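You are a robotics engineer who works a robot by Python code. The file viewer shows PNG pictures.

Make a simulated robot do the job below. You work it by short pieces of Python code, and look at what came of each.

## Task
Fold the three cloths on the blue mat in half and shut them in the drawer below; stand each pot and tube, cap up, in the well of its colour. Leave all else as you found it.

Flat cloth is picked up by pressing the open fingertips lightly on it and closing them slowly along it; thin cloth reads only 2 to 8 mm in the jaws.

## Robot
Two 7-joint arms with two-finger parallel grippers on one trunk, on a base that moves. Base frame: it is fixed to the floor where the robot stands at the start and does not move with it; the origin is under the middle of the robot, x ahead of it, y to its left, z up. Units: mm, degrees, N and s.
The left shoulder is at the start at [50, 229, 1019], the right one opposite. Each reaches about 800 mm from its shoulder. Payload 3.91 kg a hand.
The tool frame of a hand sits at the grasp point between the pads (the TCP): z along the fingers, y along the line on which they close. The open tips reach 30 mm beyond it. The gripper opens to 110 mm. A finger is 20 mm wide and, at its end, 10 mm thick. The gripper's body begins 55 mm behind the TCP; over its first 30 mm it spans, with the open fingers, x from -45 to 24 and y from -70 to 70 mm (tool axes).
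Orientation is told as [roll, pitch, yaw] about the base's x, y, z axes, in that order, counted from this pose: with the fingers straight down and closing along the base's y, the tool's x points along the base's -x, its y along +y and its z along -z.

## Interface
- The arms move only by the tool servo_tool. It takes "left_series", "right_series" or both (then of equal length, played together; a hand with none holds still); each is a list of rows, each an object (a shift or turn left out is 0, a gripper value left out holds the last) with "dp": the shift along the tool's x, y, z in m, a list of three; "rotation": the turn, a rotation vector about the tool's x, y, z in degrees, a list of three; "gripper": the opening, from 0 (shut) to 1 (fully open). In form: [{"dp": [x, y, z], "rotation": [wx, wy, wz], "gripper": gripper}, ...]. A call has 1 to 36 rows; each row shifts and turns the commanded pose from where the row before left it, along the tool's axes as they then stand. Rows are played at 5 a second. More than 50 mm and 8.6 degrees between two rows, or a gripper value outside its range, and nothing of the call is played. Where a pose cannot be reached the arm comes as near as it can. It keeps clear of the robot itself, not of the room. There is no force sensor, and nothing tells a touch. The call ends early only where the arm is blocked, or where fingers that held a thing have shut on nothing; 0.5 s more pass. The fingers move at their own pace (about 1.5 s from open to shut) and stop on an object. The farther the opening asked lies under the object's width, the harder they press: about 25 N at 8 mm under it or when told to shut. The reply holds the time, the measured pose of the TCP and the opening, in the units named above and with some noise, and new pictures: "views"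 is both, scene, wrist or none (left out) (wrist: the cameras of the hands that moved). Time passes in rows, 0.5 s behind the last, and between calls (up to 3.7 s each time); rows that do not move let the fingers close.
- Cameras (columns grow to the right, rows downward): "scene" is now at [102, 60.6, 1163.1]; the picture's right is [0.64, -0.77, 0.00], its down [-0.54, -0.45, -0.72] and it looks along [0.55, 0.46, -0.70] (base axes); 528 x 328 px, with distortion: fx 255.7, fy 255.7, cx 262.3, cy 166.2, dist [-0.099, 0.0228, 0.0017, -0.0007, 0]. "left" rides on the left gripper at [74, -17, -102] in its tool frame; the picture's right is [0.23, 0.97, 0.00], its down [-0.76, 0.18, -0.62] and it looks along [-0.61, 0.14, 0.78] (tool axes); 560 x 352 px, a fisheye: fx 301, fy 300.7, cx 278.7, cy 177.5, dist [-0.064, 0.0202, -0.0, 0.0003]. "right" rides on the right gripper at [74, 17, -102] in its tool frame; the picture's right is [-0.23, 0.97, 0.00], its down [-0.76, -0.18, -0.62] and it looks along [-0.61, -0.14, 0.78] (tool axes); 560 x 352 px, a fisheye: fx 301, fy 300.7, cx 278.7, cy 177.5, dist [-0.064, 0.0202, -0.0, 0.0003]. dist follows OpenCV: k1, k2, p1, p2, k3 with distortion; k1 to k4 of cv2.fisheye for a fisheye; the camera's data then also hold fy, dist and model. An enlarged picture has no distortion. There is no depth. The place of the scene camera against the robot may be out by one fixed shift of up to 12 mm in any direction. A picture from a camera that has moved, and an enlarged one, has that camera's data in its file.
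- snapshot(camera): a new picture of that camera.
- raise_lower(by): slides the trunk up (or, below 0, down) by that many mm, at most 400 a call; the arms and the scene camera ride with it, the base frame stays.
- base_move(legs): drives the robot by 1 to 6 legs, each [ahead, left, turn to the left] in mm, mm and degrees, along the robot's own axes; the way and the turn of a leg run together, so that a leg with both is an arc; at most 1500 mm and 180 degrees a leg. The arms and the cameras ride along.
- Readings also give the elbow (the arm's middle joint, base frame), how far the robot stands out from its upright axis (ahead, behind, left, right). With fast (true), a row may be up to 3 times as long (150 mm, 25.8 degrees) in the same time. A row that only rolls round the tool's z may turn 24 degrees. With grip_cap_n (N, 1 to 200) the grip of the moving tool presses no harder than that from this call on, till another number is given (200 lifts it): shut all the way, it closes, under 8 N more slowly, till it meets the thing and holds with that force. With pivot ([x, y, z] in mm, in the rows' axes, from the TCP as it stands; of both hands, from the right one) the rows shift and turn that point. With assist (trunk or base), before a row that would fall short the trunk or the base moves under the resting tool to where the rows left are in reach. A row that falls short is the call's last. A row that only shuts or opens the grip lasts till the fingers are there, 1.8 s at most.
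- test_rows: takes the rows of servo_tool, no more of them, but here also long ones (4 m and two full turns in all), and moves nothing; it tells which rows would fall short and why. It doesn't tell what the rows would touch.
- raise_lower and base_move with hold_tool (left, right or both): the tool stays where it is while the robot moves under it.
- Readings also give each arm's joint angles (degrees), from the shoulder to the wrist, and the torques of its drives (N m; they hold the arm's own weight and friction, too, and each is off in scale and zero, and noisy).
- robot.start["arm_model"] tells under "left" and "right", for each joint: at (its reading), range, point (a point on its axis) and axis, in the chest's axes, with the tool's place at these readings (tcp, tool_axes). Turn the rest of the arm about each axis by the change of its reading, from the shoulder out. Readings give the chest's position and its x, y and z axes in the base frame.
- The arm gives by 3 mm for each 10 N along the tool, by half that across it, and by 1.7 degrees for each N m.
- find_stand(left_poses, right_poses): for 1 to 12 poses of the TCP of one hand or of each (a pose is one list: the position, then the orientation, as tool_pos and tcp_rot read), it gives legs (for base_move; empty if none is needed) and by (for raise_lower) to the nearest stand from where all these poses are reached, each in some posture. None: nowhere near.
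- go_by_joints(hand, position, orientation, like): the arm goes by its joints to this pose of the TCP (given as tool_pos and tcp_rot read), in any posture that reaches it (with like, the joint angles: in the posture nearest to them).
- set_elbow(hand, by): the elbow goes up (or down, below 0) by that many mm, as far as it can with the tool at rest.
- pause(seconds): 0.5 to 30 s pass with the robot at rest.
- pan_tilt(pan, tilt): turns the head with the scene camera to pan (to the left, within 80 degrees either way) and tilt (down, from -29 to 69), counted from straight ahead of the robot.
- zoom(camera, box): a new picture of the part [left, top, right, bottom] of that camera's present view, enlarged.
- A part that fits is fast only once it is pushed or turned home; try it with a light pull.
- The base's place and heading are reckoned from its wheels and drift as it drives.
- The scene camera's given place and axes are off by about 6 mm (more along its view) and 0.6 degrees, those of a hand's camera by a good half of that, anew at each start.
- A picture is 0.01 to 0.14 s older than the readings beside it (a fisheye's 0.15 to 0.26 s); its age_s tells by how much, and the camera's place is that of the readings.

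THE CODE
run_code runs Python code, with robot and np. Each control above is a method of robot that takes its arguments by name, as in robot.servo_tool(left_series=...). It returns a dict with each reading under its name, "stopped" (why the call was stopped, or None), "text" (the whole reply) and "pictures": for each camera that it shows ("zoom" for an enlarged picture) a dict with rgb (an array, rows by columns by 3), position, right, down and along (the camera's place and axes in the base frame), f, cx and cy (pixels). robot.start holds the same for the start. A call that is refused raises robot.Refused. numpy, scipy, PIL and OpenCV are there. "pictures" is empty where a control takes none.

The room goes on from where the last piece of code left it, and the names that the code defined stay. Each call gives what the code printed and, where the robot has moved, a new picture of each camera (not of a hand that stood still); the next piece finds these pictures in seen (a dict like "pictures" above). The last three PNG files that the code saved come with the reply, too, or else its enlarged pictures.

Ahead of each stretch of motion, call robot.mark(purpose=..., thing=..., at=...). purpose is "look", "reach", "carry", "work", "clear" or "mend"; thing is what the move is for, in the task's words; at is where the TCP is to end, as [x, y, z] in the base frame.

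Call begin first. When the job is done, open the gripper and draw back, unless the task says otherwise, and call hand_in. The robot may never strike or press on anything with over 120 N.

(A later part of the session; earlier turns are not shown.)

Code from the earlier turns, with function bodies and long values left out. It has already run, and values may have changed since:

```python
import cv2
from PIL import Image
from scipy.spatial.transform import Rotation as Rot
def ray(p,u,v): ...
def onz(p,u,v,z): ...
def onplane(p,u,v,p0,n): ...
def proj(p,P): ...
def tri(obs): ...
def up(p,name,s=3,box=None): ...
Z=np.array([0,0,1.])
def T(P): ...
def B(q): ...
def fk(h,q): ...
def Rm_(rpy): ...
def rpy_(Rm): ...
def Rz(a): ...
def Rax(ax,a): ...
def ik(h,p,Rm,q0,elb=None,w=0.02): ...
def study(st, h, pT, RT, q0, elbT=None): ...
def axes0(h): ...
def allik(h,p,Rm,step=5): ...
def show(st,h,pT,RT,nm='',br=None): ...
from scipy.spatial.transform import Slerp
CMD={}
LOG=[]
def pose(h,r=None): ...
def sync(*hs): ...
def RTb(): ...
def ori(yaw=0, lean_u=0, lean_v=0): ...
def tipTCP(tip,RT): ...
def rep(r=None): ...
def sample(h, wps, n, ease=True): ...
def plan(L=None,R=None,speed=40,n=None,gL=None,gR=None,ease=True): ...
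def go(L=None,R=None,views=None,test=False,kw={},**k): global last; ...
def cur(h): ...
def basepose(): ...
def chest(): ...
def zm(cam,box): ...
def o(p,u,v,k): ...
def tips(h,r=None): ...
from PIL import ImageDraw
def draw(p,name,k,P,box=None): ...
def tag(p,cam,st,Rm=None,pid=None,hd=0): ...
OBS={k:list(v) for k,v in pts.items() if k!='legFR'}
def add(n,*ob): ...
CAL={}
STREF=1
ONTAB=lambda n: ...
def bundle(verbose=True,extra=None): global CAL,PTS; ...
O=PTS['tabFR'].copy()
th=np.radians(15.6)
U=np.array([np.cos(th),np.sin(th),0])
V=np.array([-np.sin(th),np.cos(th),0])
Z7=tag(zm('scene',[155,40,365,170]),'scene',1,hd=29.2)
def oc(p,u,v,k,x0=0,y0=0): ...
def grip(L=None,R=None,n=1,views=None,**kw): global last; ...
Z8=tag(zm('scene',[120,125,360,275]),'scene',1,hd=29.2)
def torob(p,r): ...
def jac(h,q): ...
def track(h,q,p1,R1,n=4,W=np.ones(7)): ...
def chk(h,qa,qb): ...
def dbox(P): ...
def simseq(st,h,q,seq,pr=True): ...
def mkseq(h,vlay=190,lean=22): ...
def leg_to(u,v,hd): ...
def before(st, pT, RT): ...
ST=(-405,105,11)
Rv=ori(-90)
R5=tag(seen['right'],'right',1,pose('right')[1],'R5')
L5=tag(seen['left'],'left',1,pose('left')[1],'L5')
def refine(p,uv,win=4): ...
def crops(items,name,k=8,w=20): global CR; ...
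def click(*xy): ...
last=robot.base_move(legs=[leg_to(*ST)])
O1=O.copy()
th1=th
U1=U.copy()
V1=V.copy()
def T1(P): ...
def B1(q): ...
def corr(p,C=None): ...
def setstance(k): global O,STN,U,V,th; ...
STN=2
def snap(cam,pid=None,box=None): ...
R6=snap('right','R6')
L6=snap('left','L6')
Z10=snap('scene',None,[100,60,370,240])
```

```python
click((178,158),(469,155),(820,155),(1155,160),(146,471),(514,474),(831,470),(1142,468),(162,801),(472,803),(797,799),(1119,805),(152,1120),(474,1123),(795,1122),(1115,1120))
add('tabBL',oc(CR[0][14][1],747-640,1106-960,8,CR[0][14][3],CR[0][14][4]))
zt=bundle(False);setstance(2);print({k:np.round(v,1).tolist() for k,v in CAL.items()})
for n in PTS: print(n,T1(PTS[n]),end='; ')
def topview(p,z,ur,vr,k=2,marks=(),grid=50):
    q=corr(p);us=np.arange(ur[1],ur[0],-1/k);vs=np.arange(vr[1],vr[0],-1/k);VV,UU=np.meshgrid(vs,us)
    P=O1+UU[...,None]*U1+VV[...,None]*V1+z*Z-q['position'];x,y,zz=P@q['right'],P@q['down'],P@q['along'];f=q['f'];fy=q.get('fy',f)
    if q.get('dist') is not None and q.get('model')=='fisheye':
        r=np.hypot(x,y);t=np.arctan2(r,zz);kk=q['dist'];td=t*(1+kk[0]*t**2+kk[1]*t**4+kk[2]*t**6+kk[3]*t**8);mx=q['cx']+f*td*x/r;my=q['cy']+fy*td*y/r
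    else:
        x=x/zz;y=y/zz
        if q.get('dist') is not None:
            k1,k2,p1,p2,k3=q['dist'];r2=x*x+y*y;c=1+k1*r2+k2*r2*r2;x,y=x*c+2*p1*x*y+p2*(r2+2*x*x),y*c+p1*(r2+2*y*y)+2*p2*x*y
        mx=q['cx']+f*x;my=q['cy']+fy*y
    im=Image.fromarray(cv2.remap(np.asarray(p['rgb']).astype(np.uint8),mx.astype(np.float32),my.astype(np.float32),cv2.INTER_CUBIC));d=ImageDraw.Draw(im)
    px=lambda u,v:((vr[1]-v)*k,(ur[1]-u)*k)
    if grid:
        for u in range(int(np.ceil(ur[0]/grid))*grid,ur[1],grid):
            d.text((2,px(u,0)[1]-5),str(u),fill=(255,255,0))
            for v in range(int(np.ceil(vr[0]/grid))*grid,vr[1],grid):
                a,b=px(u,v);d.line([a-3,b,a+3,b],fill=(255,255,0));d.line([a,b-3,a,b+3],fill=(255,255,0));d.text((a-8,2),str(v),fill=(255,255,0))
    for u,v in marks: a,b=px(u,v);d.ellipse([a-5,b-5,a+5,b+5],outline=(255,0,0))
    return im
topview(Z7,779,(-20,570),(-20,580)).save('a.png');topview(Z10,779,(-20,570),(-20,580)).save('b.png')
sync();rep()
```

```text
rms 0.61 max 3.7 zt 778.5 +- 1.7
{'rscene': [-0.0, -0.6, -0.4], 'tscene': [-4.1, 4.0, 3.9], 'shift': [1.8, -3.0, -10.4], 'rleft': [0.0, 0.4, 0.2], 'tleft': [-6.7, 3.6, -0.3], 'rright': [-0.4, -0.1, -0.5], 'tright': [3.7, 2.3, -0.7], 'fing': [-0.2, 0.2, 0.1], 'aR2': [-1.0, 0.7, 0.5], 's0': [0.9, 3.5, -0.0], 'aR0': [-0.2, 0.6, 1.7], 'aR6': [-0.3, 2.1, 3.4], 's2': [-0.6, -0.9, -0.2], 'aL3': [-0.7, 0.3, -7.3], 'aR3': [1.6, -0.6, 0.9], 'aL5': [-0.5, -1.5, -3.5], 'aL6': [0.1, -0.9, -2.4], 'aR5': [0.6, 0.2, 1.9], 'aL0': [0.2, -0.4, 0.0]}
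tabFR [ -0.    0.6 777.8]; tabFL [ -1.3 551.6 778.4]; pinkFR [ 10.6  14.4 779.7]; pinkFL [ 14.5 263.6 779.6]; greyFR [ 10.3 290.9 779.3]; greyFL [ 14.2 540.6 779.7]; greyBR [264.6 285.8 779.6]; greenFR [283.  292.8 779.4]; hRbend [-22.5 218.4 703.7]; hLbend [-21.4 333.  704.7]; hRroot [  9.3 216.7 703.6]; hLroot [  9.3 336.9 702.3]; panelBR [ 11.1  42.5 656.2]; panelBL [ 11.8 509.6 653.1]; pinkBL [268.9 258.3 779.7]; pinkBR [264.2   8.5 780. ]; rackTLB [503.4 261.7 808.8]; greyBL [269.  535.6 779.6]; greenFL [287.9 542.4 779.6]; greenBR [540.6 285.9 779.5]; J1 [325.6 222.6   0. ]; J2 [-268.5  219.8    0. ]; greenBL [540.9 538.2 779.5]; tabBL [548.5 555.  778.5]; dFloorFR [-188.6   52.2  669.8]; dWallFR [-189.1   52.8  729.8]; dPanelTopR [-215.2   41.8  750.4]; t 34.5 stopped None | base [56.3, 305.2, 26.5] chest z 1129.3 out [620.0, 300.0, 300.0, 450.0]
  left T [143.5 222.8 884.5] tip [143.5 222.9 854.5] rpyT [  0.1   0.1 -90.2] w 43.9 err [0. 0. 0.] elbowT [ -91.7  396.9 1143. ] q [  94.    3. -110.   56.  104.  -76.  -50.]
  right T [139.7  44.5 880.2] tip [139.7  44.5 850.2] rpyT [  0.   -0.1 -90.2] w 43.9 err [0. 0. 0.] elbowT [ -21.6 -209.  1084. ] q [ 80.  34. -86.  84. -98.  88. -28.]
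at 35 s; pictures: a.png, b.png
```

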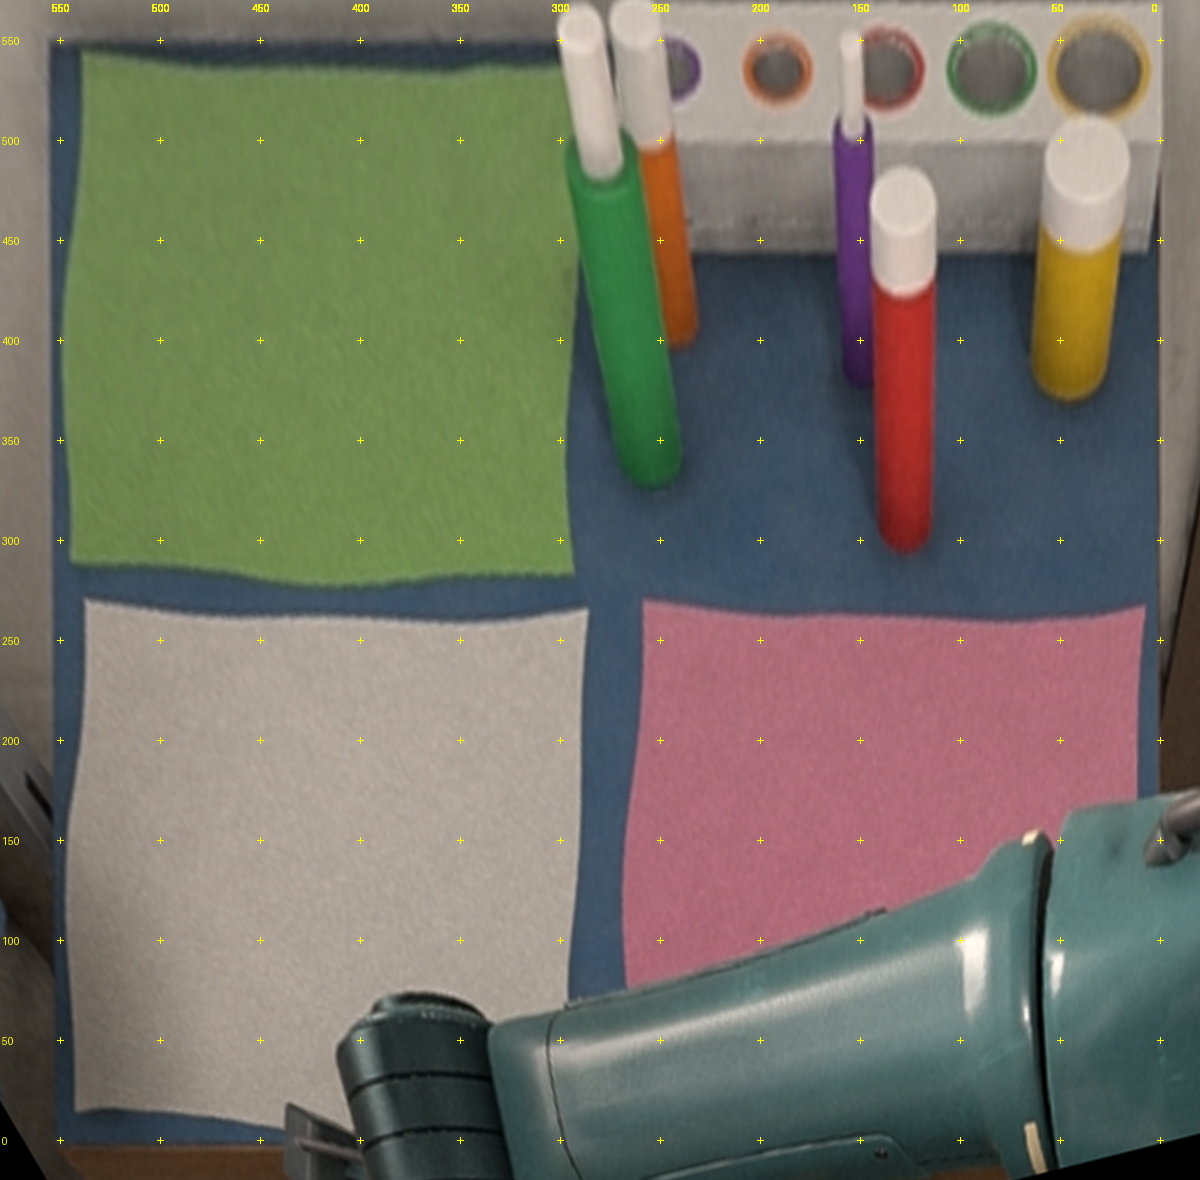

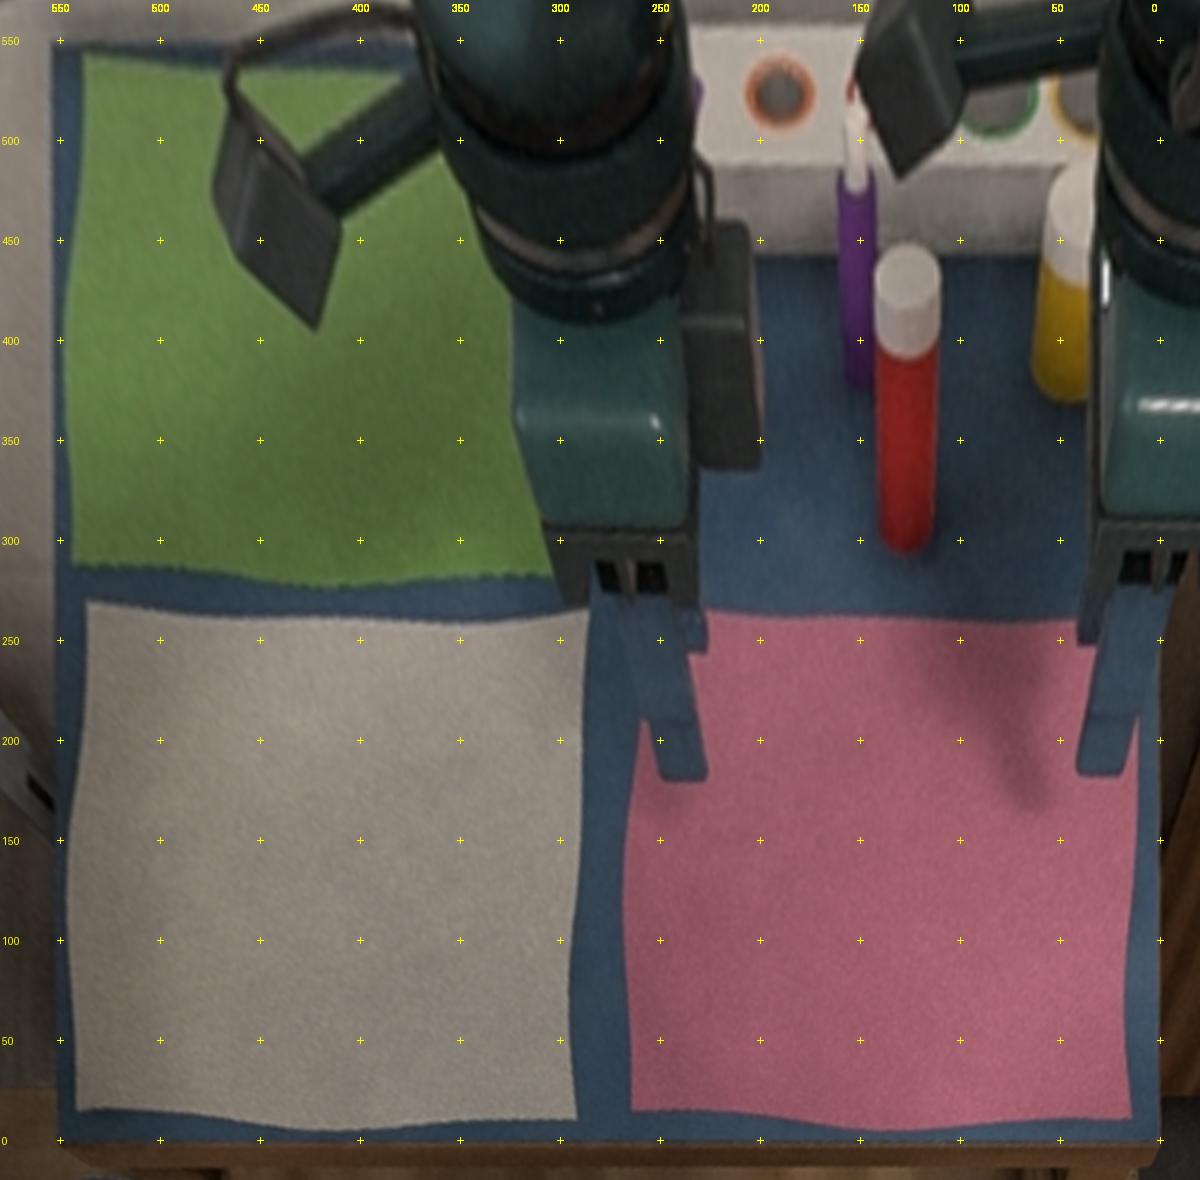

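```python
def rows_to(h,plist,g=None):
    p,Rm=CMD[h];rows=[]
    for i,(pT,RT) in enumerate(plist):
        p1,R1=B(pT),RTb()@RT;row={'dp':(Rm.T@(p1-p)/1000).tolist(),'rotation':np.degrees(Rot.from_matrix(Rm.T@R1).as_rotvec()).tolist()}
        if g is not None and g[i] is not None: row['gripper']=float(g[i]/110)
        rows.append(row);p,Rm=p1,R1
    return rows,(p,Rm)
def play(L=None,R=None,gL=None,gR=None,test=False,views=None,**kw):
    global last
    a={};end={}
    for h,pl,g in(('left',L,gL),('right',R,gR)):
        if pl is not None: a[h+'_series'],end[h]=rows_to(h,pl,g)
    if test: t=robot.test_rows(**a);print(t['text']);return 'every row' in t['text']
    last=robot.servo_tool(**a,**({'views':views} if views else {}),**kw);CMD.update(end);LOG.append(last)
    if last['stopped']: print('STOPPED',last['stopped']);sync(*end)
    rep();return last
def force(h,r,r0):
    q=np.array(r[h+'_joint angles']);J=jac(h,q)[3].copy();J[3:]/=200;J[:3]/=1000
    dt=np.array(r[h+'_joint torques'])-np.array(r0[h+'_joint torques'])
    F=np.linalg.lstsq(J[:3].T,-dt,rcond=None)[0];return RTb().T@np.array(r['chest axes']).T@F
def down(h,tip,RT,fr=(.15,.42,.68,.86,.95,.985,1)):
    p,R0_=cur(h);e=tipTCP(tip,RT);sl=Slerp([0,1],Rot.from_matrix([R0_,RT]))
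    return [(np.r_[p[:2]+(e-p)[:2]*min(1,f/.68),p[2]+(e-p)[2]*f],sl(min(1,f/.68)).as_matrix()) for f in fr]
r0=last
robot.mark(purpose='reach',thing='pink cloth',at=B((136.5,47,805.5)).tolist())
play(L=down('left',(140.5,229,781),Rv),R=down('right',(136.5,46,775.5),Rv))
for h in('left','right'): print(h,r0[h+'_joint torques'],last[h+'_joint torques'],force(h,last,r0))
```

```text
t 36.2 stopped None | base [56.8, 305.4, 26.5] chest z 1129.4 out [610.0, 300.0, 300.0, 440.0]
  left T [140.6 228.9 815.6] tip [140.6 229.  785.6] rpyT [  0.    0.1 -90.1] w 43.9 err [ 0.1 -0.1  4.6] elbowT [ -91.7  393.  1101. ] q [  86.    2. -111.   53.  100.  -71.  -51.]
  right T [136.6  46.2 807. ] tip [136.7  46.2 777. ] rpyT [  0.1  -0.1 -90.1] w 43.7 err [0.1 0.2 1.5] elbowT [ -25.3 -200.3 1051.1] q [  73.   32.  -89.   80. -103.   80.  -29.]
left [17.33, 1.01, 3.74, -2.63, -0.04, 0.02, 0.18] [13.06, 0.17, 2.04, -1.94, -0.2, 0.36, 0.14] [-1.4  1.7  9.2]
right [15.0, 0.98, 6.31, 1.69, 0.03, -0.04, -0.02] [14.33, -0.03, 5.56, 2.14, 0.23, 0.05, -0.01] [ 1.3 -1.2  1.3]
at 36 s; pictures: scene, right, left
```

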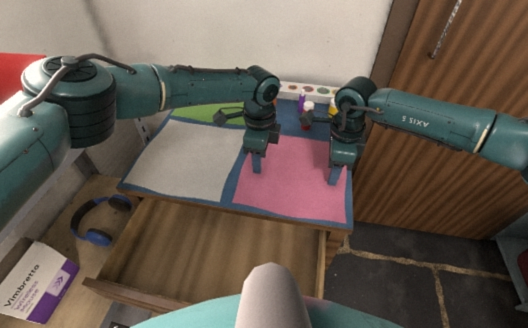

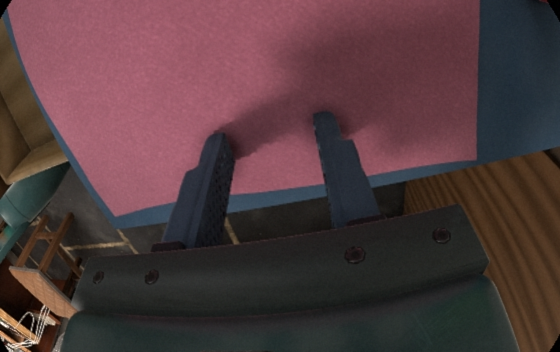

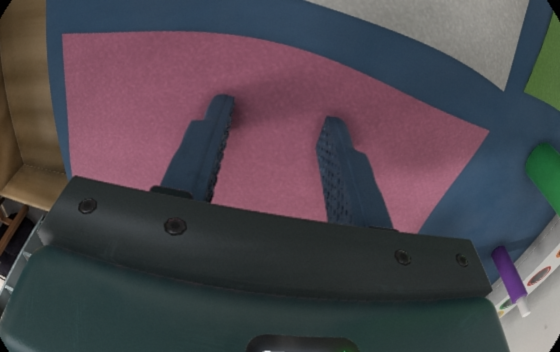

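```python
ZC={'left':785.6,'right':777.0}
def pinch(tl=None,tr=None,RL=None,RR=None,w0=44):
    ws=[None]+list(np.arange(w0-4,11,-4.))+[6,0,0];n=len(ws)
    return play(L=[(tipTCP(tl,RL),RL)]*n if tl is not None else None,R=[(tipTCP(tr,RR),RR)]*n if tr is not None else None,gL=ws,gR=ws)
robot.mark(purpose='work',thing='pink cloth',at=B((136.5,46,804.5)).tolist())
r=pinch((140.5,229,783),(136.5,46,774.5),Rv,Rv)
Za=snap('scene',None,[220,110,370,230]);up(Za,'a.png',2)
```

```text
t 40.3 stopped None | base [58.2, 300.6, 26.8] chest z 1129.8 out [610.0, 300.0, 300.0, 440.0]
  left T [141.4 228.2 815.8] tip [141.6 228.3 785.8] rpyT [  0.4   0.1 -90.1] w 2.1 err [ 0.9 -0.8  2.8] elbowT [ -91.   391.8 1106.2] q [  87.    2. -113.   53.  102.  -69.  -51.]
  right T [136.8  46.3 806.9] tip [136.9  46.2 776.9] rpyT [  0.1  -0.1 -90.2] w 0.0 err [0.3 0.3 2.4] elbowT [ -25.3 -200.3 1051.1] q [  73.   32.  -88.   80. -103.   80.  -29.]
at 40 s; pictures: scene, right, left, a.png
```

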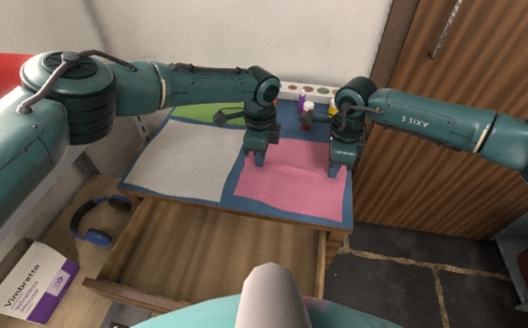

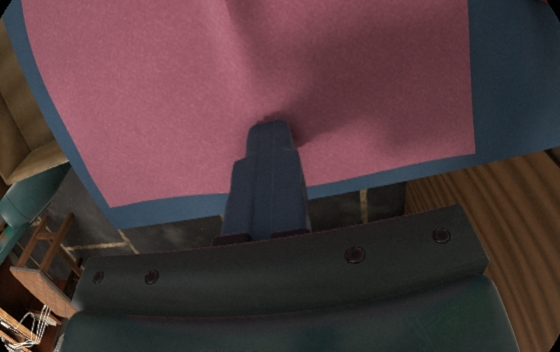

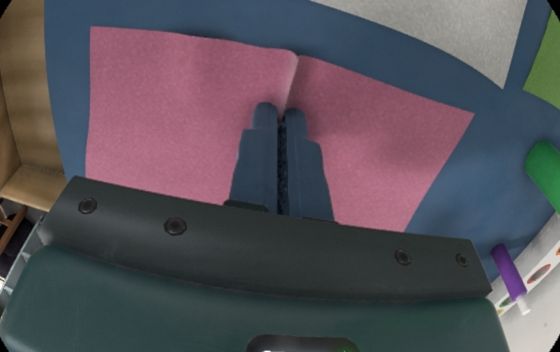

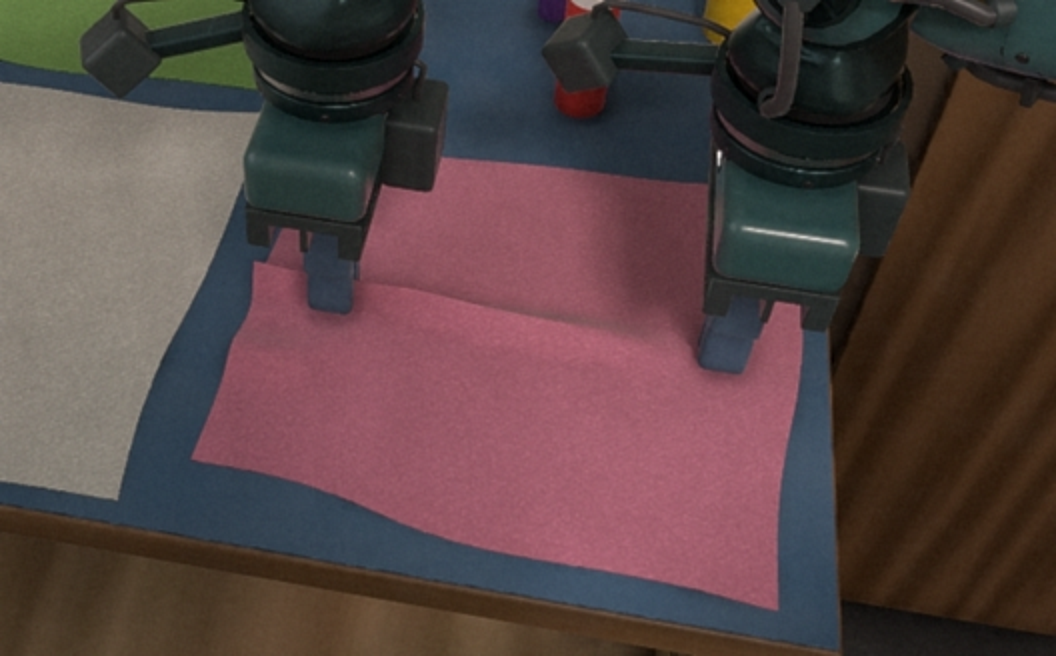

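```python
R7=snap('right','R6');L7=snap('left','L6');S11=snap('scene')
q=corr(R7);print('R corners',T1(onz(q,108,207,779.5)),T1(onz(q,475,154,779.5)))
q=corr(L7);print('L corners',T1(onz(q,90,26,779.5)),T1(onz(q,474,113,779.5)))
im=Image.new('RGB',(1800,900));im.paste(topview(Za,779.5,(-10,290),(-10,290),3),(0,0));im.paste(topview(R7,779.5,(-10,290),(-10,290),3),(900,0));im.save('a.png')
Zb=snap('right','R6',[200,60,340,200]);up(Zb,'b.png',1)
Zc=snap('left','L6',[220,30,350,160]);up(Zc,'c.png',1)
```

```text
R corners [  9.6  24.4 779.5] [261.9  12.4 779.5]
L corners [ 35.8 265.7 779.5] [252.4 263.3 779.5]
at 40 s; pictures: a.png, b.png, c.png
```

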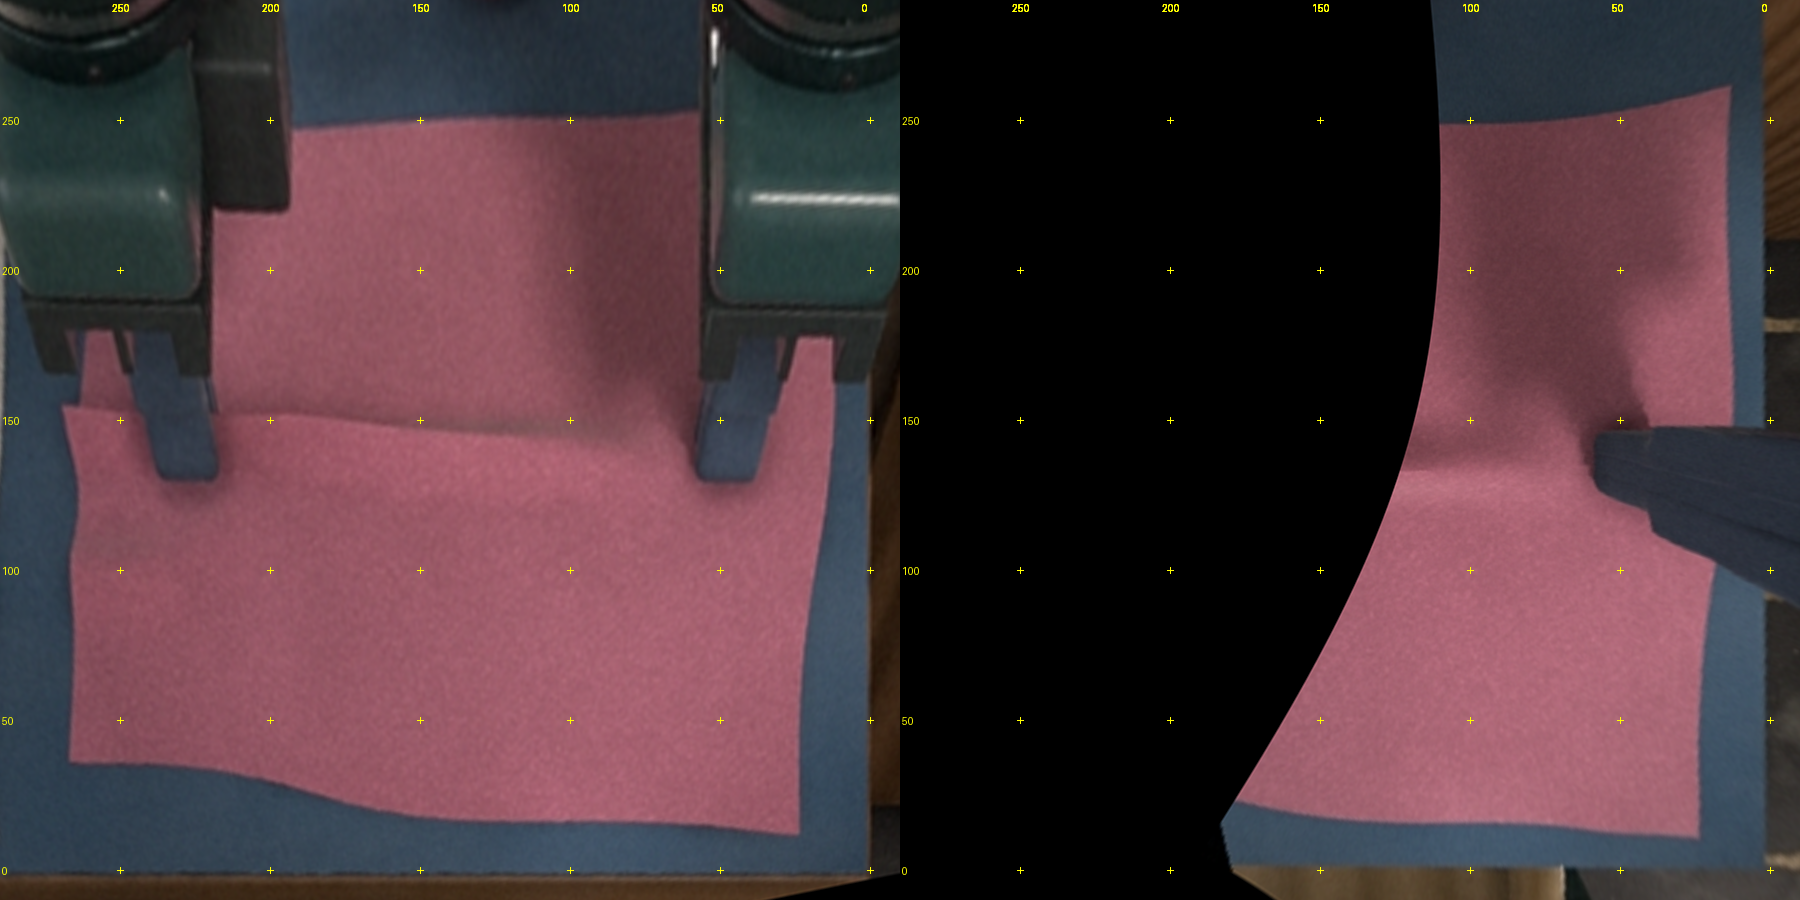

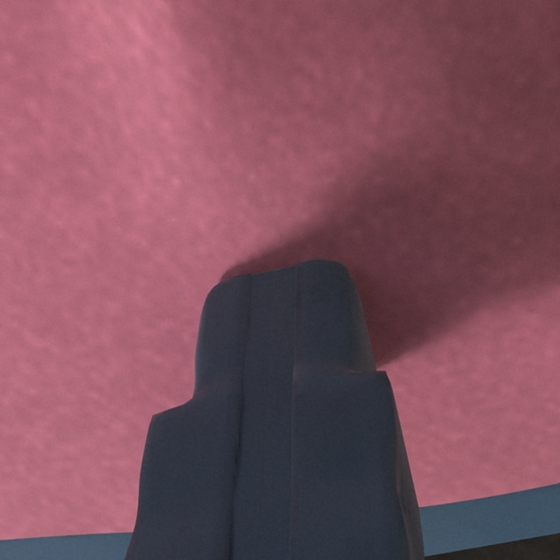

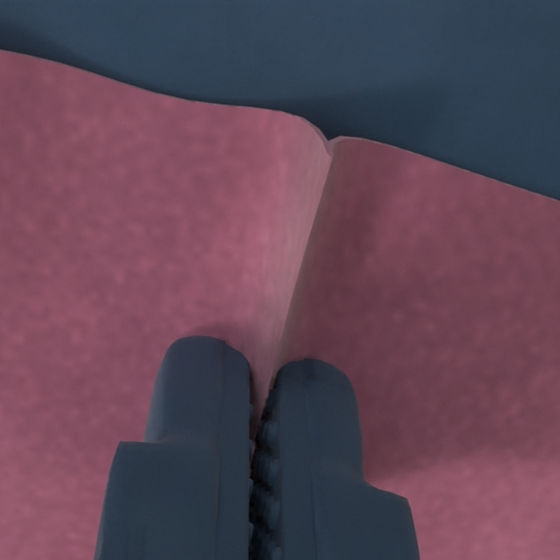

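```python
robot.mark(purpose='mend',thing='pink cloth',at=B((135,52,802.5)).tolist())
P=lambda u,v,z,RT=Rv:(tipTCP((u,v,z),RT),RT)
play(R=[P(136,47,782),P(135,50,788),P(135,52,790),P(135,52,790),P(135,52,789),P(135,52,782),P(135,52,776),P(135,52,772.3)],gR=[None,None,48,48,48,48,48,48])
print(force('right',last,r0))
r=pinch(None,(135,52,772.3),None,Rv,48)
```

```text
t 42.2 stopped None | base [58.2, 300.6, 26.8] chest z 1130.2 out [610.0, 300.0, 300.0, 430.0]
  left T [141.4 228.3 815.9] tip [141.6 228.3 785.9] rpyT [  0.5   0.  -90.1] w 2.1 err [ 0.9 -0.7  2.9] elbowT [ -91.   391.8 1106.2] q [  87.    2. -113.   53.  102.  -69.  -51.]
  right T [135.3  51.7 807. ] tip [135.3  51.6 777. ] rpyT [  0.   -0.2 -90. ] w 47.9 err [ 0.3 -0.3  4.7] elbowT [ -24.5 -196.7 1049.9] q [  73.   31.  -88.   80. -103.   81.  -29.]
[-0.7 -2.3  8.5]
t 50.1 stopped None | base [58.1, 300.7, 26.8] chest z 1130.0 out [620.0, 300.0, 300.0, 430.0]
  left T [141.5 228.5 815.8] tip [141.6 228.4 785.8] rpyT [  0.2  -0.2 -90.1] w 2.1 err [ 1.  -0.5  2.8] elbowT [ -91.5  390.7 1104.9] q [  87.    2. -113.   53.  102.  -70.  -51.]
  right T [134.9  52.6 807. ] tip [134.9  52.7 777. ] rpyT [ -0.1   0.1 -89.9] w 5.9 err [-0.1  0.6  4.7] elbowT [ -24.2 -195.5 1050. ] q [  73.   31.  -88.   80. -103.   81.  -29.]
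at 50 s; pictures: scene, right
```

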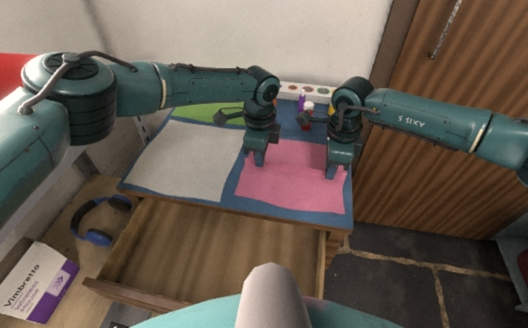

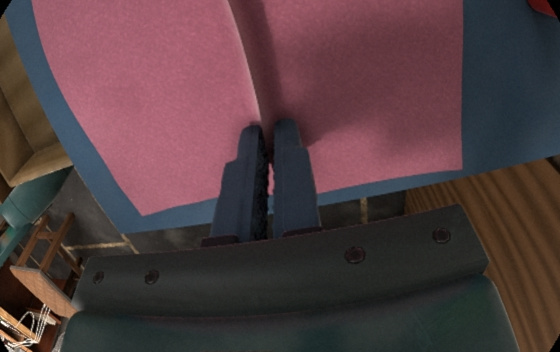

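```python
DZ={'left':785.6-779.5,'right':777.0-779.5}
def both(u,vc,z,half=88.5,RT=Rv,du=0):
    return (tipTCP((u+du,vc+half,z+DZ['left']),RT),RT),(tipTCP((u-du,vc-half,z+DZ['right']),RT),RT)
robot.mark(purpose='work',thing='pink cloth',at=B((105,54,925)).tolist())
a=both(137,140.5,815,du=2.5);b=both(110,143,895,du=0)
r=go(L=[a[0],b[0]],R=[a[1],b[1]],speed=16)
Za=snap('scene',None,[190,90,400,230]);up(Za,'a.png',2)
```

```text
t 52.6 stopped None | base [58.1, 300.7, 26.8] chest z 1130.1 out [590.0, 300.0, 330.0, 450.0]
  left T [110.3 230.8 931.4] tip [110.4 230.8 901.4] rpyT [  0.1  -0.1 -90.3] w 2.1 err [ 0.3 -0.7  0.3] elbowT [-103.8  434.6 1177.9] q [ 100.   10. -108.   71.  105.  -78.  -43.]
  right T [110.3  54.7 923.1] tip [110.3  54.7 893.1] rpyT [ -0.1   0.1 -90. ] w 2.1 err [0.3 0.2 0.6] elbowT [ -21.3 -215.2 1099. ] q [ 83.  35. -83.  92. -96.  93. -22.]
at 53 s; pictures: scene, right, left, a.png
```

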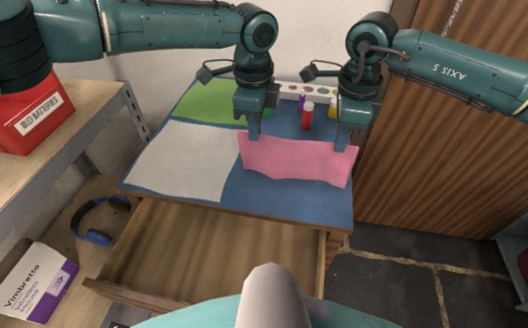

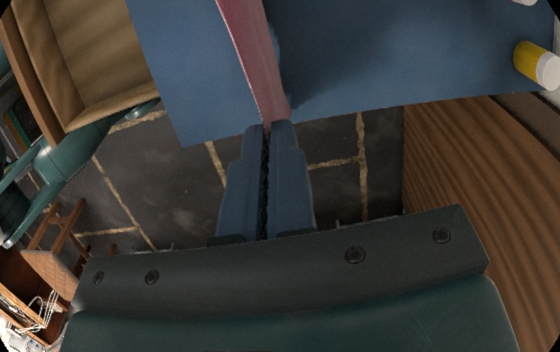

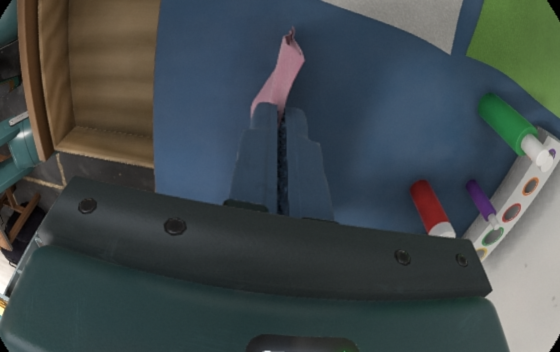

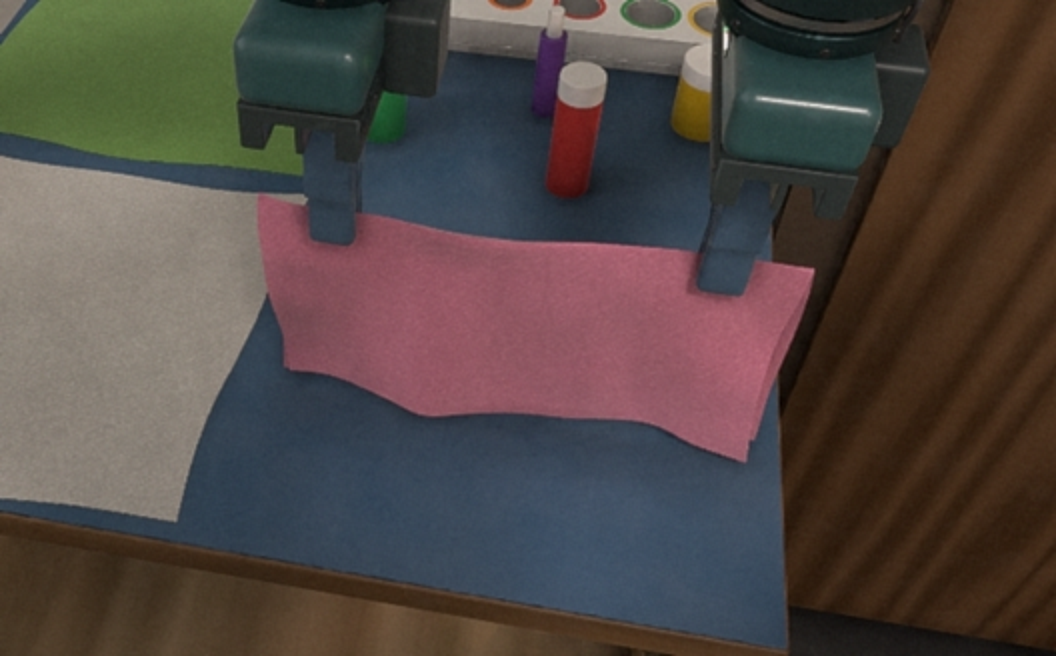

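```python
def stnow():
    c,Rc=chest();t=T(c);return (t[0],t[1],np.degrees(np.arctan2(Rc[1,0],Rc[0,0])-th),c[2])
VC=195;HF=90.5
lay=[both(40,175,893,HF),both(-18,VC,850,HF),both(-22,VC,800,HF),both(-40,VC,768,HF),both(-90,VC,718,HF),both(-135,VC,683,HF)]
print(stnow())
simseq(stnow(),'left',last['left_joint angles'],[(str(i),*w[0]) for i,w in enumerate(lay)])
simseq(stnow(),'right',last['right_joint angles'],[(str(i),*w[1]) for i,w in enumerate(lay)])
t=go(L=[w[0] for w in lay],R=[w[1] for w in lay],speed=20,test=True)
robot.mark(purpose='carry',thing='pink cloth',at=B(lay[-1][1][0]).tolist())
r=go(L=[w[0] for w in lay[:3]],R=[w[1] for w in lay[:3]],speed=22)
```

```text
(np.float64(-402.8444000713101), np.float64(108.16395639743409), np.float64(10.845641639234367), np.float64(1130.1))
  0        [ 104.   23. -110.   94.  102.  -75.  -33.] elb [-135.  498. 1194.] clr (107, 'gbin') lim 35 D 444 err 0
  1        [ 102.   30. -115.  109.   95.  -69.  -25.] elb [-155.  531. 1182.] clr (72, 'gbin') lim 32 D 387 err 0
  2        [  97.   29. -118.  107.   89.  -64.  -23.] elb [-147.  526. 1156.] clr (59, 'gbin') lim 29 D 393 err 0
  3        [  94.   29. -121.  109.   83.  -61.  -20.] elb [-146.  526. 1140.] clr (49, 'gbin') lim 26 D 386 err 0
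  4        [  88.   29. -126.  115.   71.  -58.   -9.] elb [-149.  529. 1110.] clr (32, 'gbin') lim 21 D 363 err 0
  5        [  83.   30. -130.  118.   60.  -57.   -1.] elb [-154.  531. 1082.] clr (22, 'gbin') lim 17 D 347 err 0
  0        [ 82.  34. -84. 106. -96.  94.  -8.] elb [ -20. -210. 1094.] clr (384, 'shelf') lim 21 D 400 err 0
  1        [  77.   31.  -88.  114. -102.   91.    3.] elb [ -19. -196. 1069.] clr (357, 'shelf') lim 22 D 367 err 0
  2        [  72.   30.  -92.  112. -108.   86.    3.] elb [ -25. -195. 1045.] clr (355, 'shelf') lim 25 D 375 err 0
  3        [  69.   30.  -94.  112. -113.   83.    5.] elb [ -30. -193. 1027.] clr (355, 'shelf') lim 29 D 373 err 0
  4        [  62.   28. -100.  115. -123.   81.   13.] elb [ -43. -187.  994.] clr (355, 'shelf') lim 29 D 362 err 0
  5        [  56.   26. -104.  116. -131.   80.   19.] elb [ -56. -178.  967.] clr (355, 'shelf') lim 28 D 358 err 0
every row is in reach
t 56.5 stopped None | base [58.1, 300.7, 26.8] chest z 1129.5 out [460.0, 300.0, 430.0, 420.0]
  left T [-22.9 284.5 837.5] tip [-22.9 284.3 807.5] rpyT [  0.   -0.3 -89.8] w 2.1 err [-0.9 -1.   1.4] elbowT [-148.1  525.  1159.1] q [  98.   28. -119.  108.   89.  -64.  -23.]
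  right T [-22.3 106.  828.4] tip [-22.3 106.1 798.4] rpyT [  0.1   0.3 -89.8] w 2.1 err [-0.3  1.5  0.9] elbowT [ -25.3 -195.3 1042.9] q [  72.   30.  -91.  112. -108.   86.    3.]
at 56 s; pictures: scene, right, left
```

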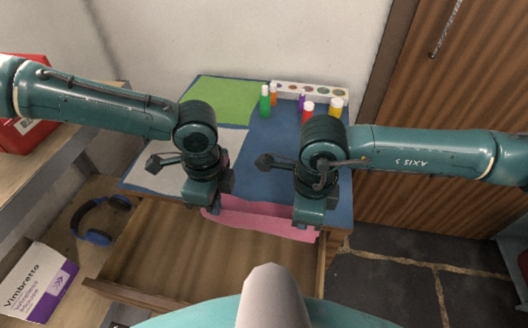

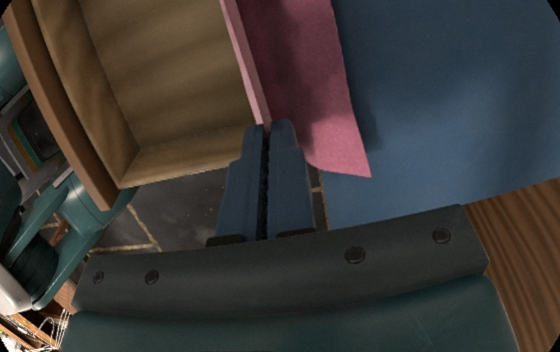

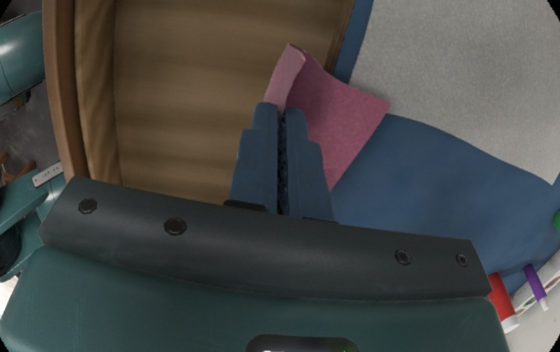

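```python
lay2=[both(-48,VC,772,HF),both(-92,VC,722,HF),both(-135,VC,684,HF)]
r=go(L=[w[0] for w in lay2],R=[w[1] for w in lay2],speed=13)
up(r['pictures']['left'],'a.png',2);up(r['pictures']['right'],'b.png',2)
```

```text
t 60.1 stopped None | base [58.2, 300.7, 26.8] chest z 1129.4 out [380.0, 300.0, 440.0, 410.0]
  left T [-135.5  284.4  721.4] tip [-135.4  284.3  691.4] rpyT [  0.1  -0.2 -90.1] w 2.1 err [-0.5 -1.1  1.3] elbowT [-161.3  537.3 1074. ] q [  81.   31. -127.  119.   59.  -59.   -2.]
  right T [-135.1  105.2  712.7] tip [-135.   105.3  682.7] rpyT [  0.1   0.3 -89.7] w 2.1 err [-0.1  0.7  1.2] elbowT [ -54.2 -176.9  969. ] q [  57.   26. -105.  116. -130.   79.   19.]
Traceback (most recent call last):
  File "code40", line 4, in <module>
    up(r['pictures']['left'],'a.png',2);up(r['pictures']['right'],'b.png',2)
       ~~~~~~~~~~~~~^^^^^^^^
KeyError: 'left'
at 60 s; pictures: scene, right, left
```

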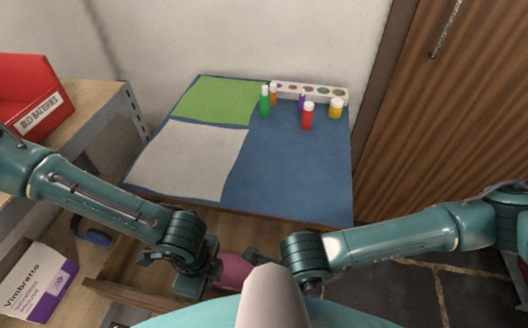

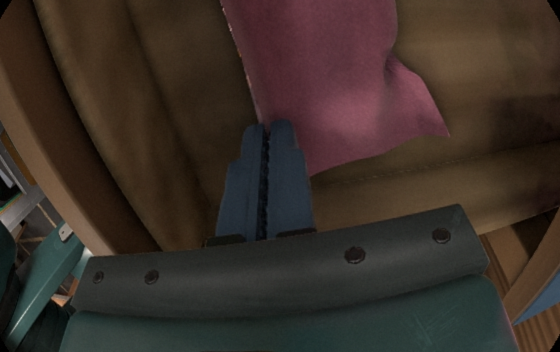

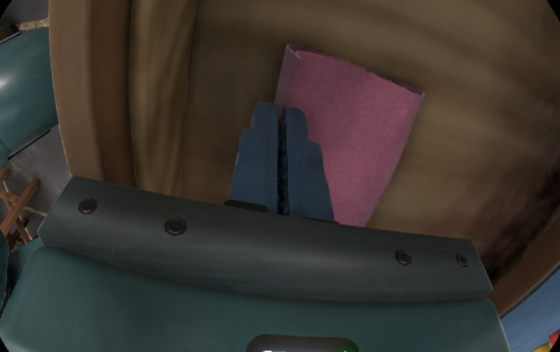

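```python
CAL['aLx']=np.array([0,-.9,-6.]);CAL['aRx']=np.array([0,1.5,2.5])
def look_drawer(name='a.png',z=673):
    Lx=snap('left','Lx');Rx=snap('right','Rx');Sx=snap('scene',None,[130,190,370,328])
    im=Image.new('RGB',(1200,3*460))
    for i,p in enumerate((Lx,Rx,Sx)): im.paste(topview(p,z,(-200,30),(0,400),2).resize((800,460)),(0,460*i))
    im.crop((0,0,800,1380)).save(name);return Lx,Rx,Sx
_=look_drawer()
up(snap('left','Lx',[250,20,450,230]),'b.png',2);up(snap('right','Rx',[230,0,470,190]),'c.png',2)
```

```text
at 60 s; pictures: a.png, b.png, c.png
```

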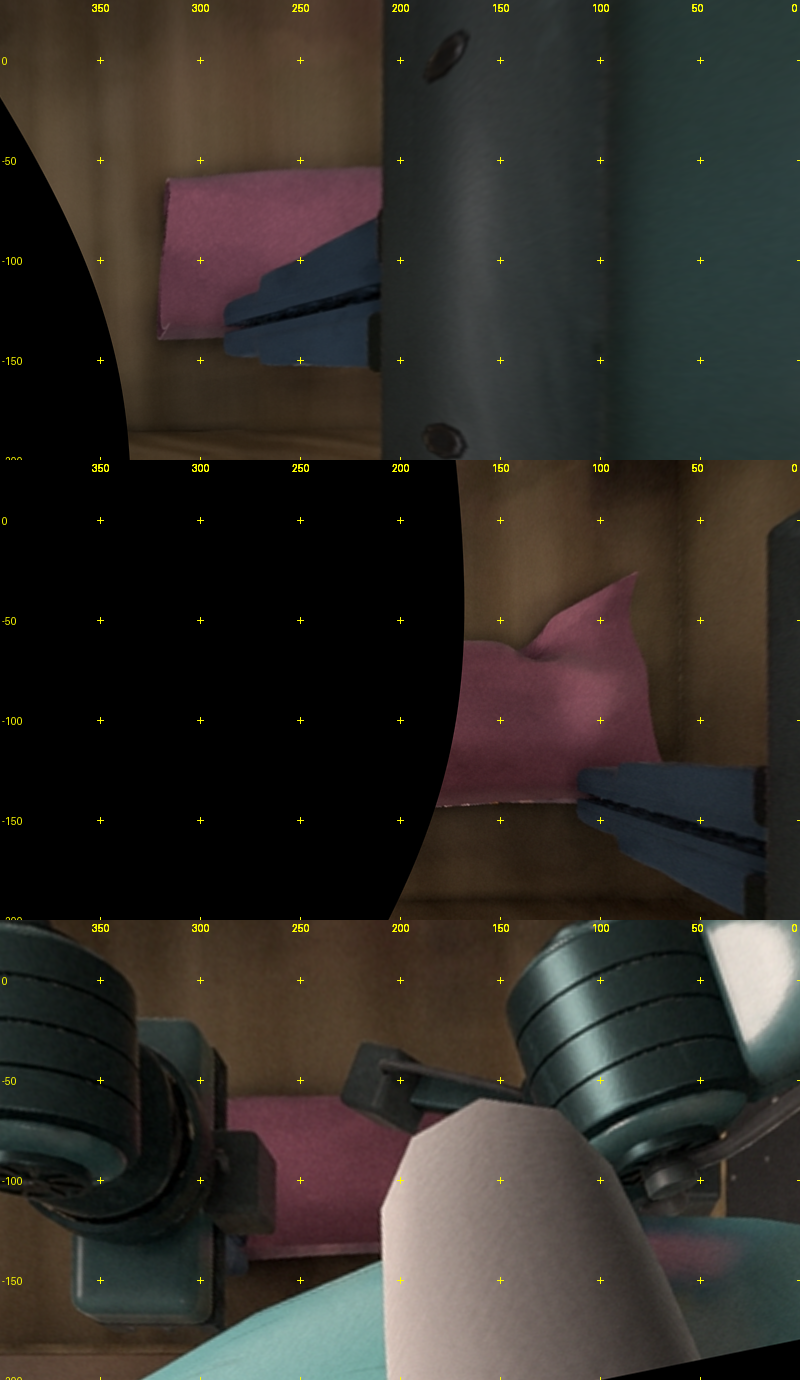

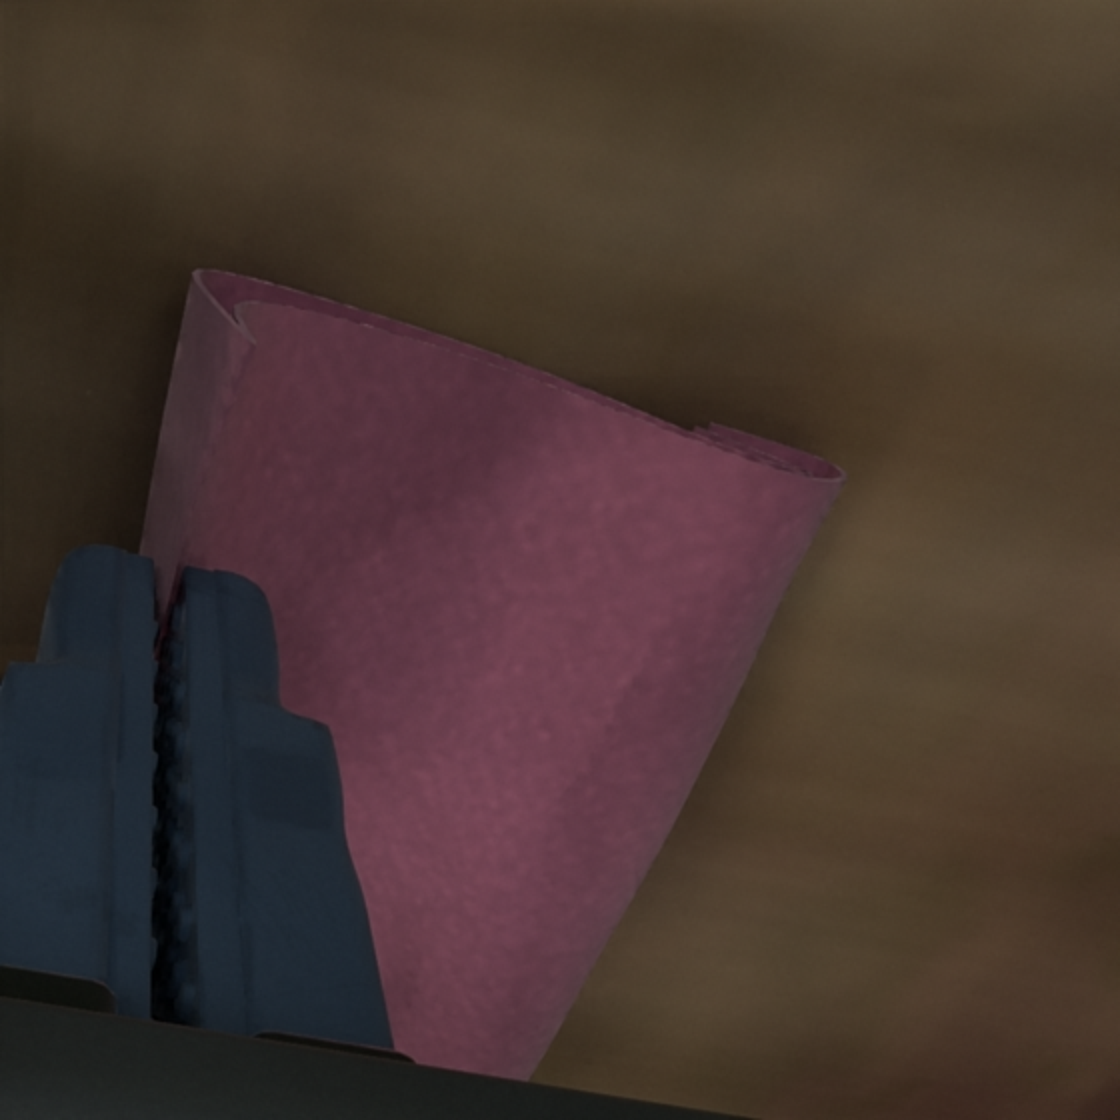

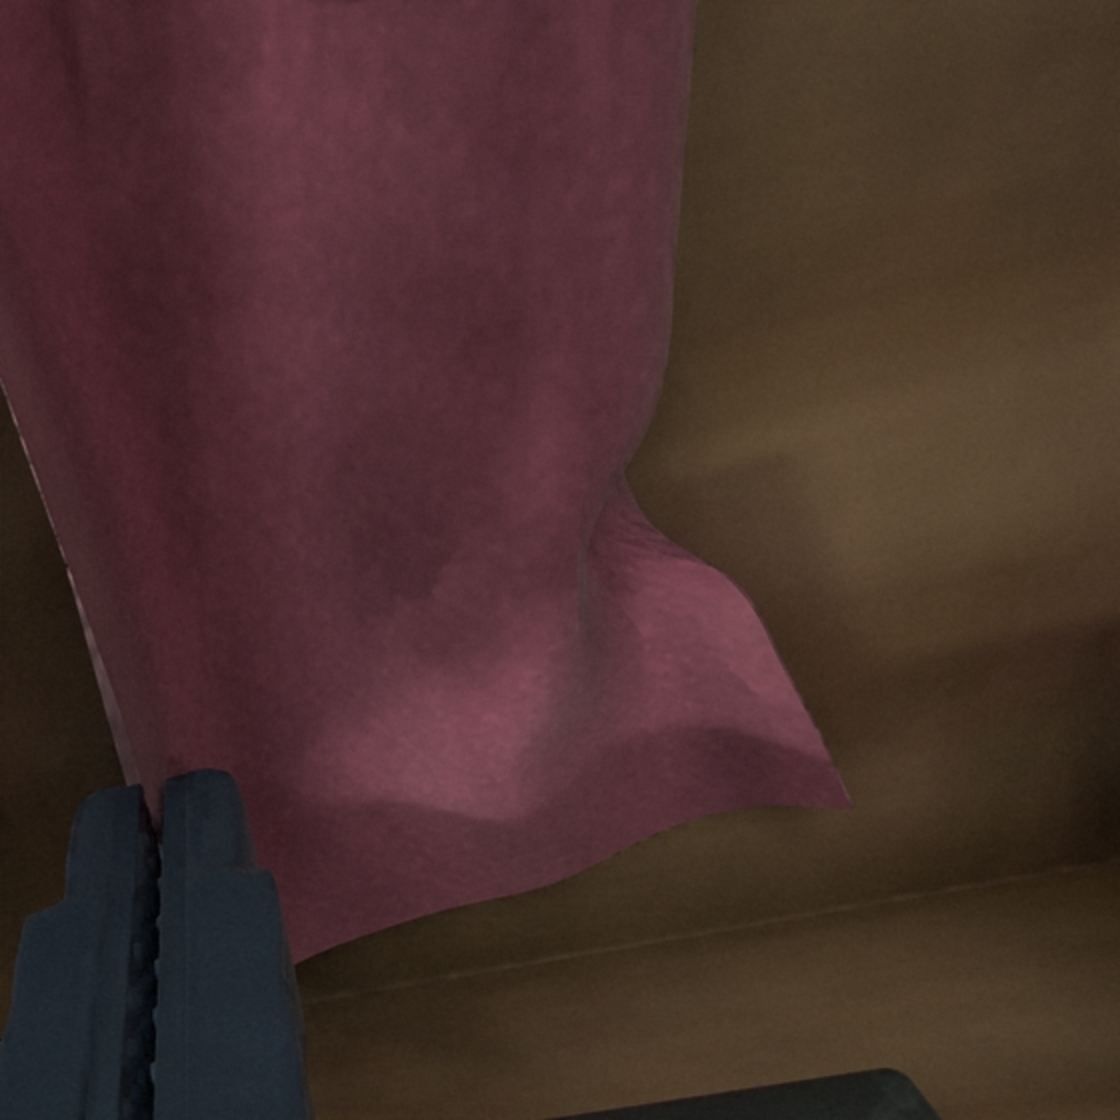

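```python
robot.mark(purpose='mend',thing='pink cloth',at=B(both(-140,VC,684,HF)[1][0]).tolist())
upw=[both(-100,VC,725,HF),both(-55,VC,775,HF),both(-20,VC,792,HF)]
r=go(L=[w[0] for w in upw],R=[w[1] for w in upw],speed=20)
up(snap('left','Lx',[200,0,400,200]),'b.png',1);up(snap('right','Rx',[180,0,380,200]),'c.png',1)
```

```text
t 62.8 stopped None | base [58.1, 300.7, 26.8] chest z 1130.7 out [470.0, 300.0, 430.0, 420.0]
  left T [-20.4 284.5 829.1] tip [-20.4 284.3 799.1] rpyT [  0.   -0.3 -90.2] w 2.1 err [-0.4 -1.   1. ] elbowT [-148.2  528.4 1141.8] q [  94.   29. -116.  107.   87.  -66.  -24.]
  right T [-20.9 105.6 819.7] tip [-20.8 105.7 789.7] rpyT [  0.1   0.2 -89.8] w 2.1 err [-0.9  1.1  0.2] elbowT [ -25.9 -194.2 1041. ] q [  71.   30.  -92.  111. -109.   85.    2.]
at 63 s; pictures: scene, right, left, b.png, c.png
```

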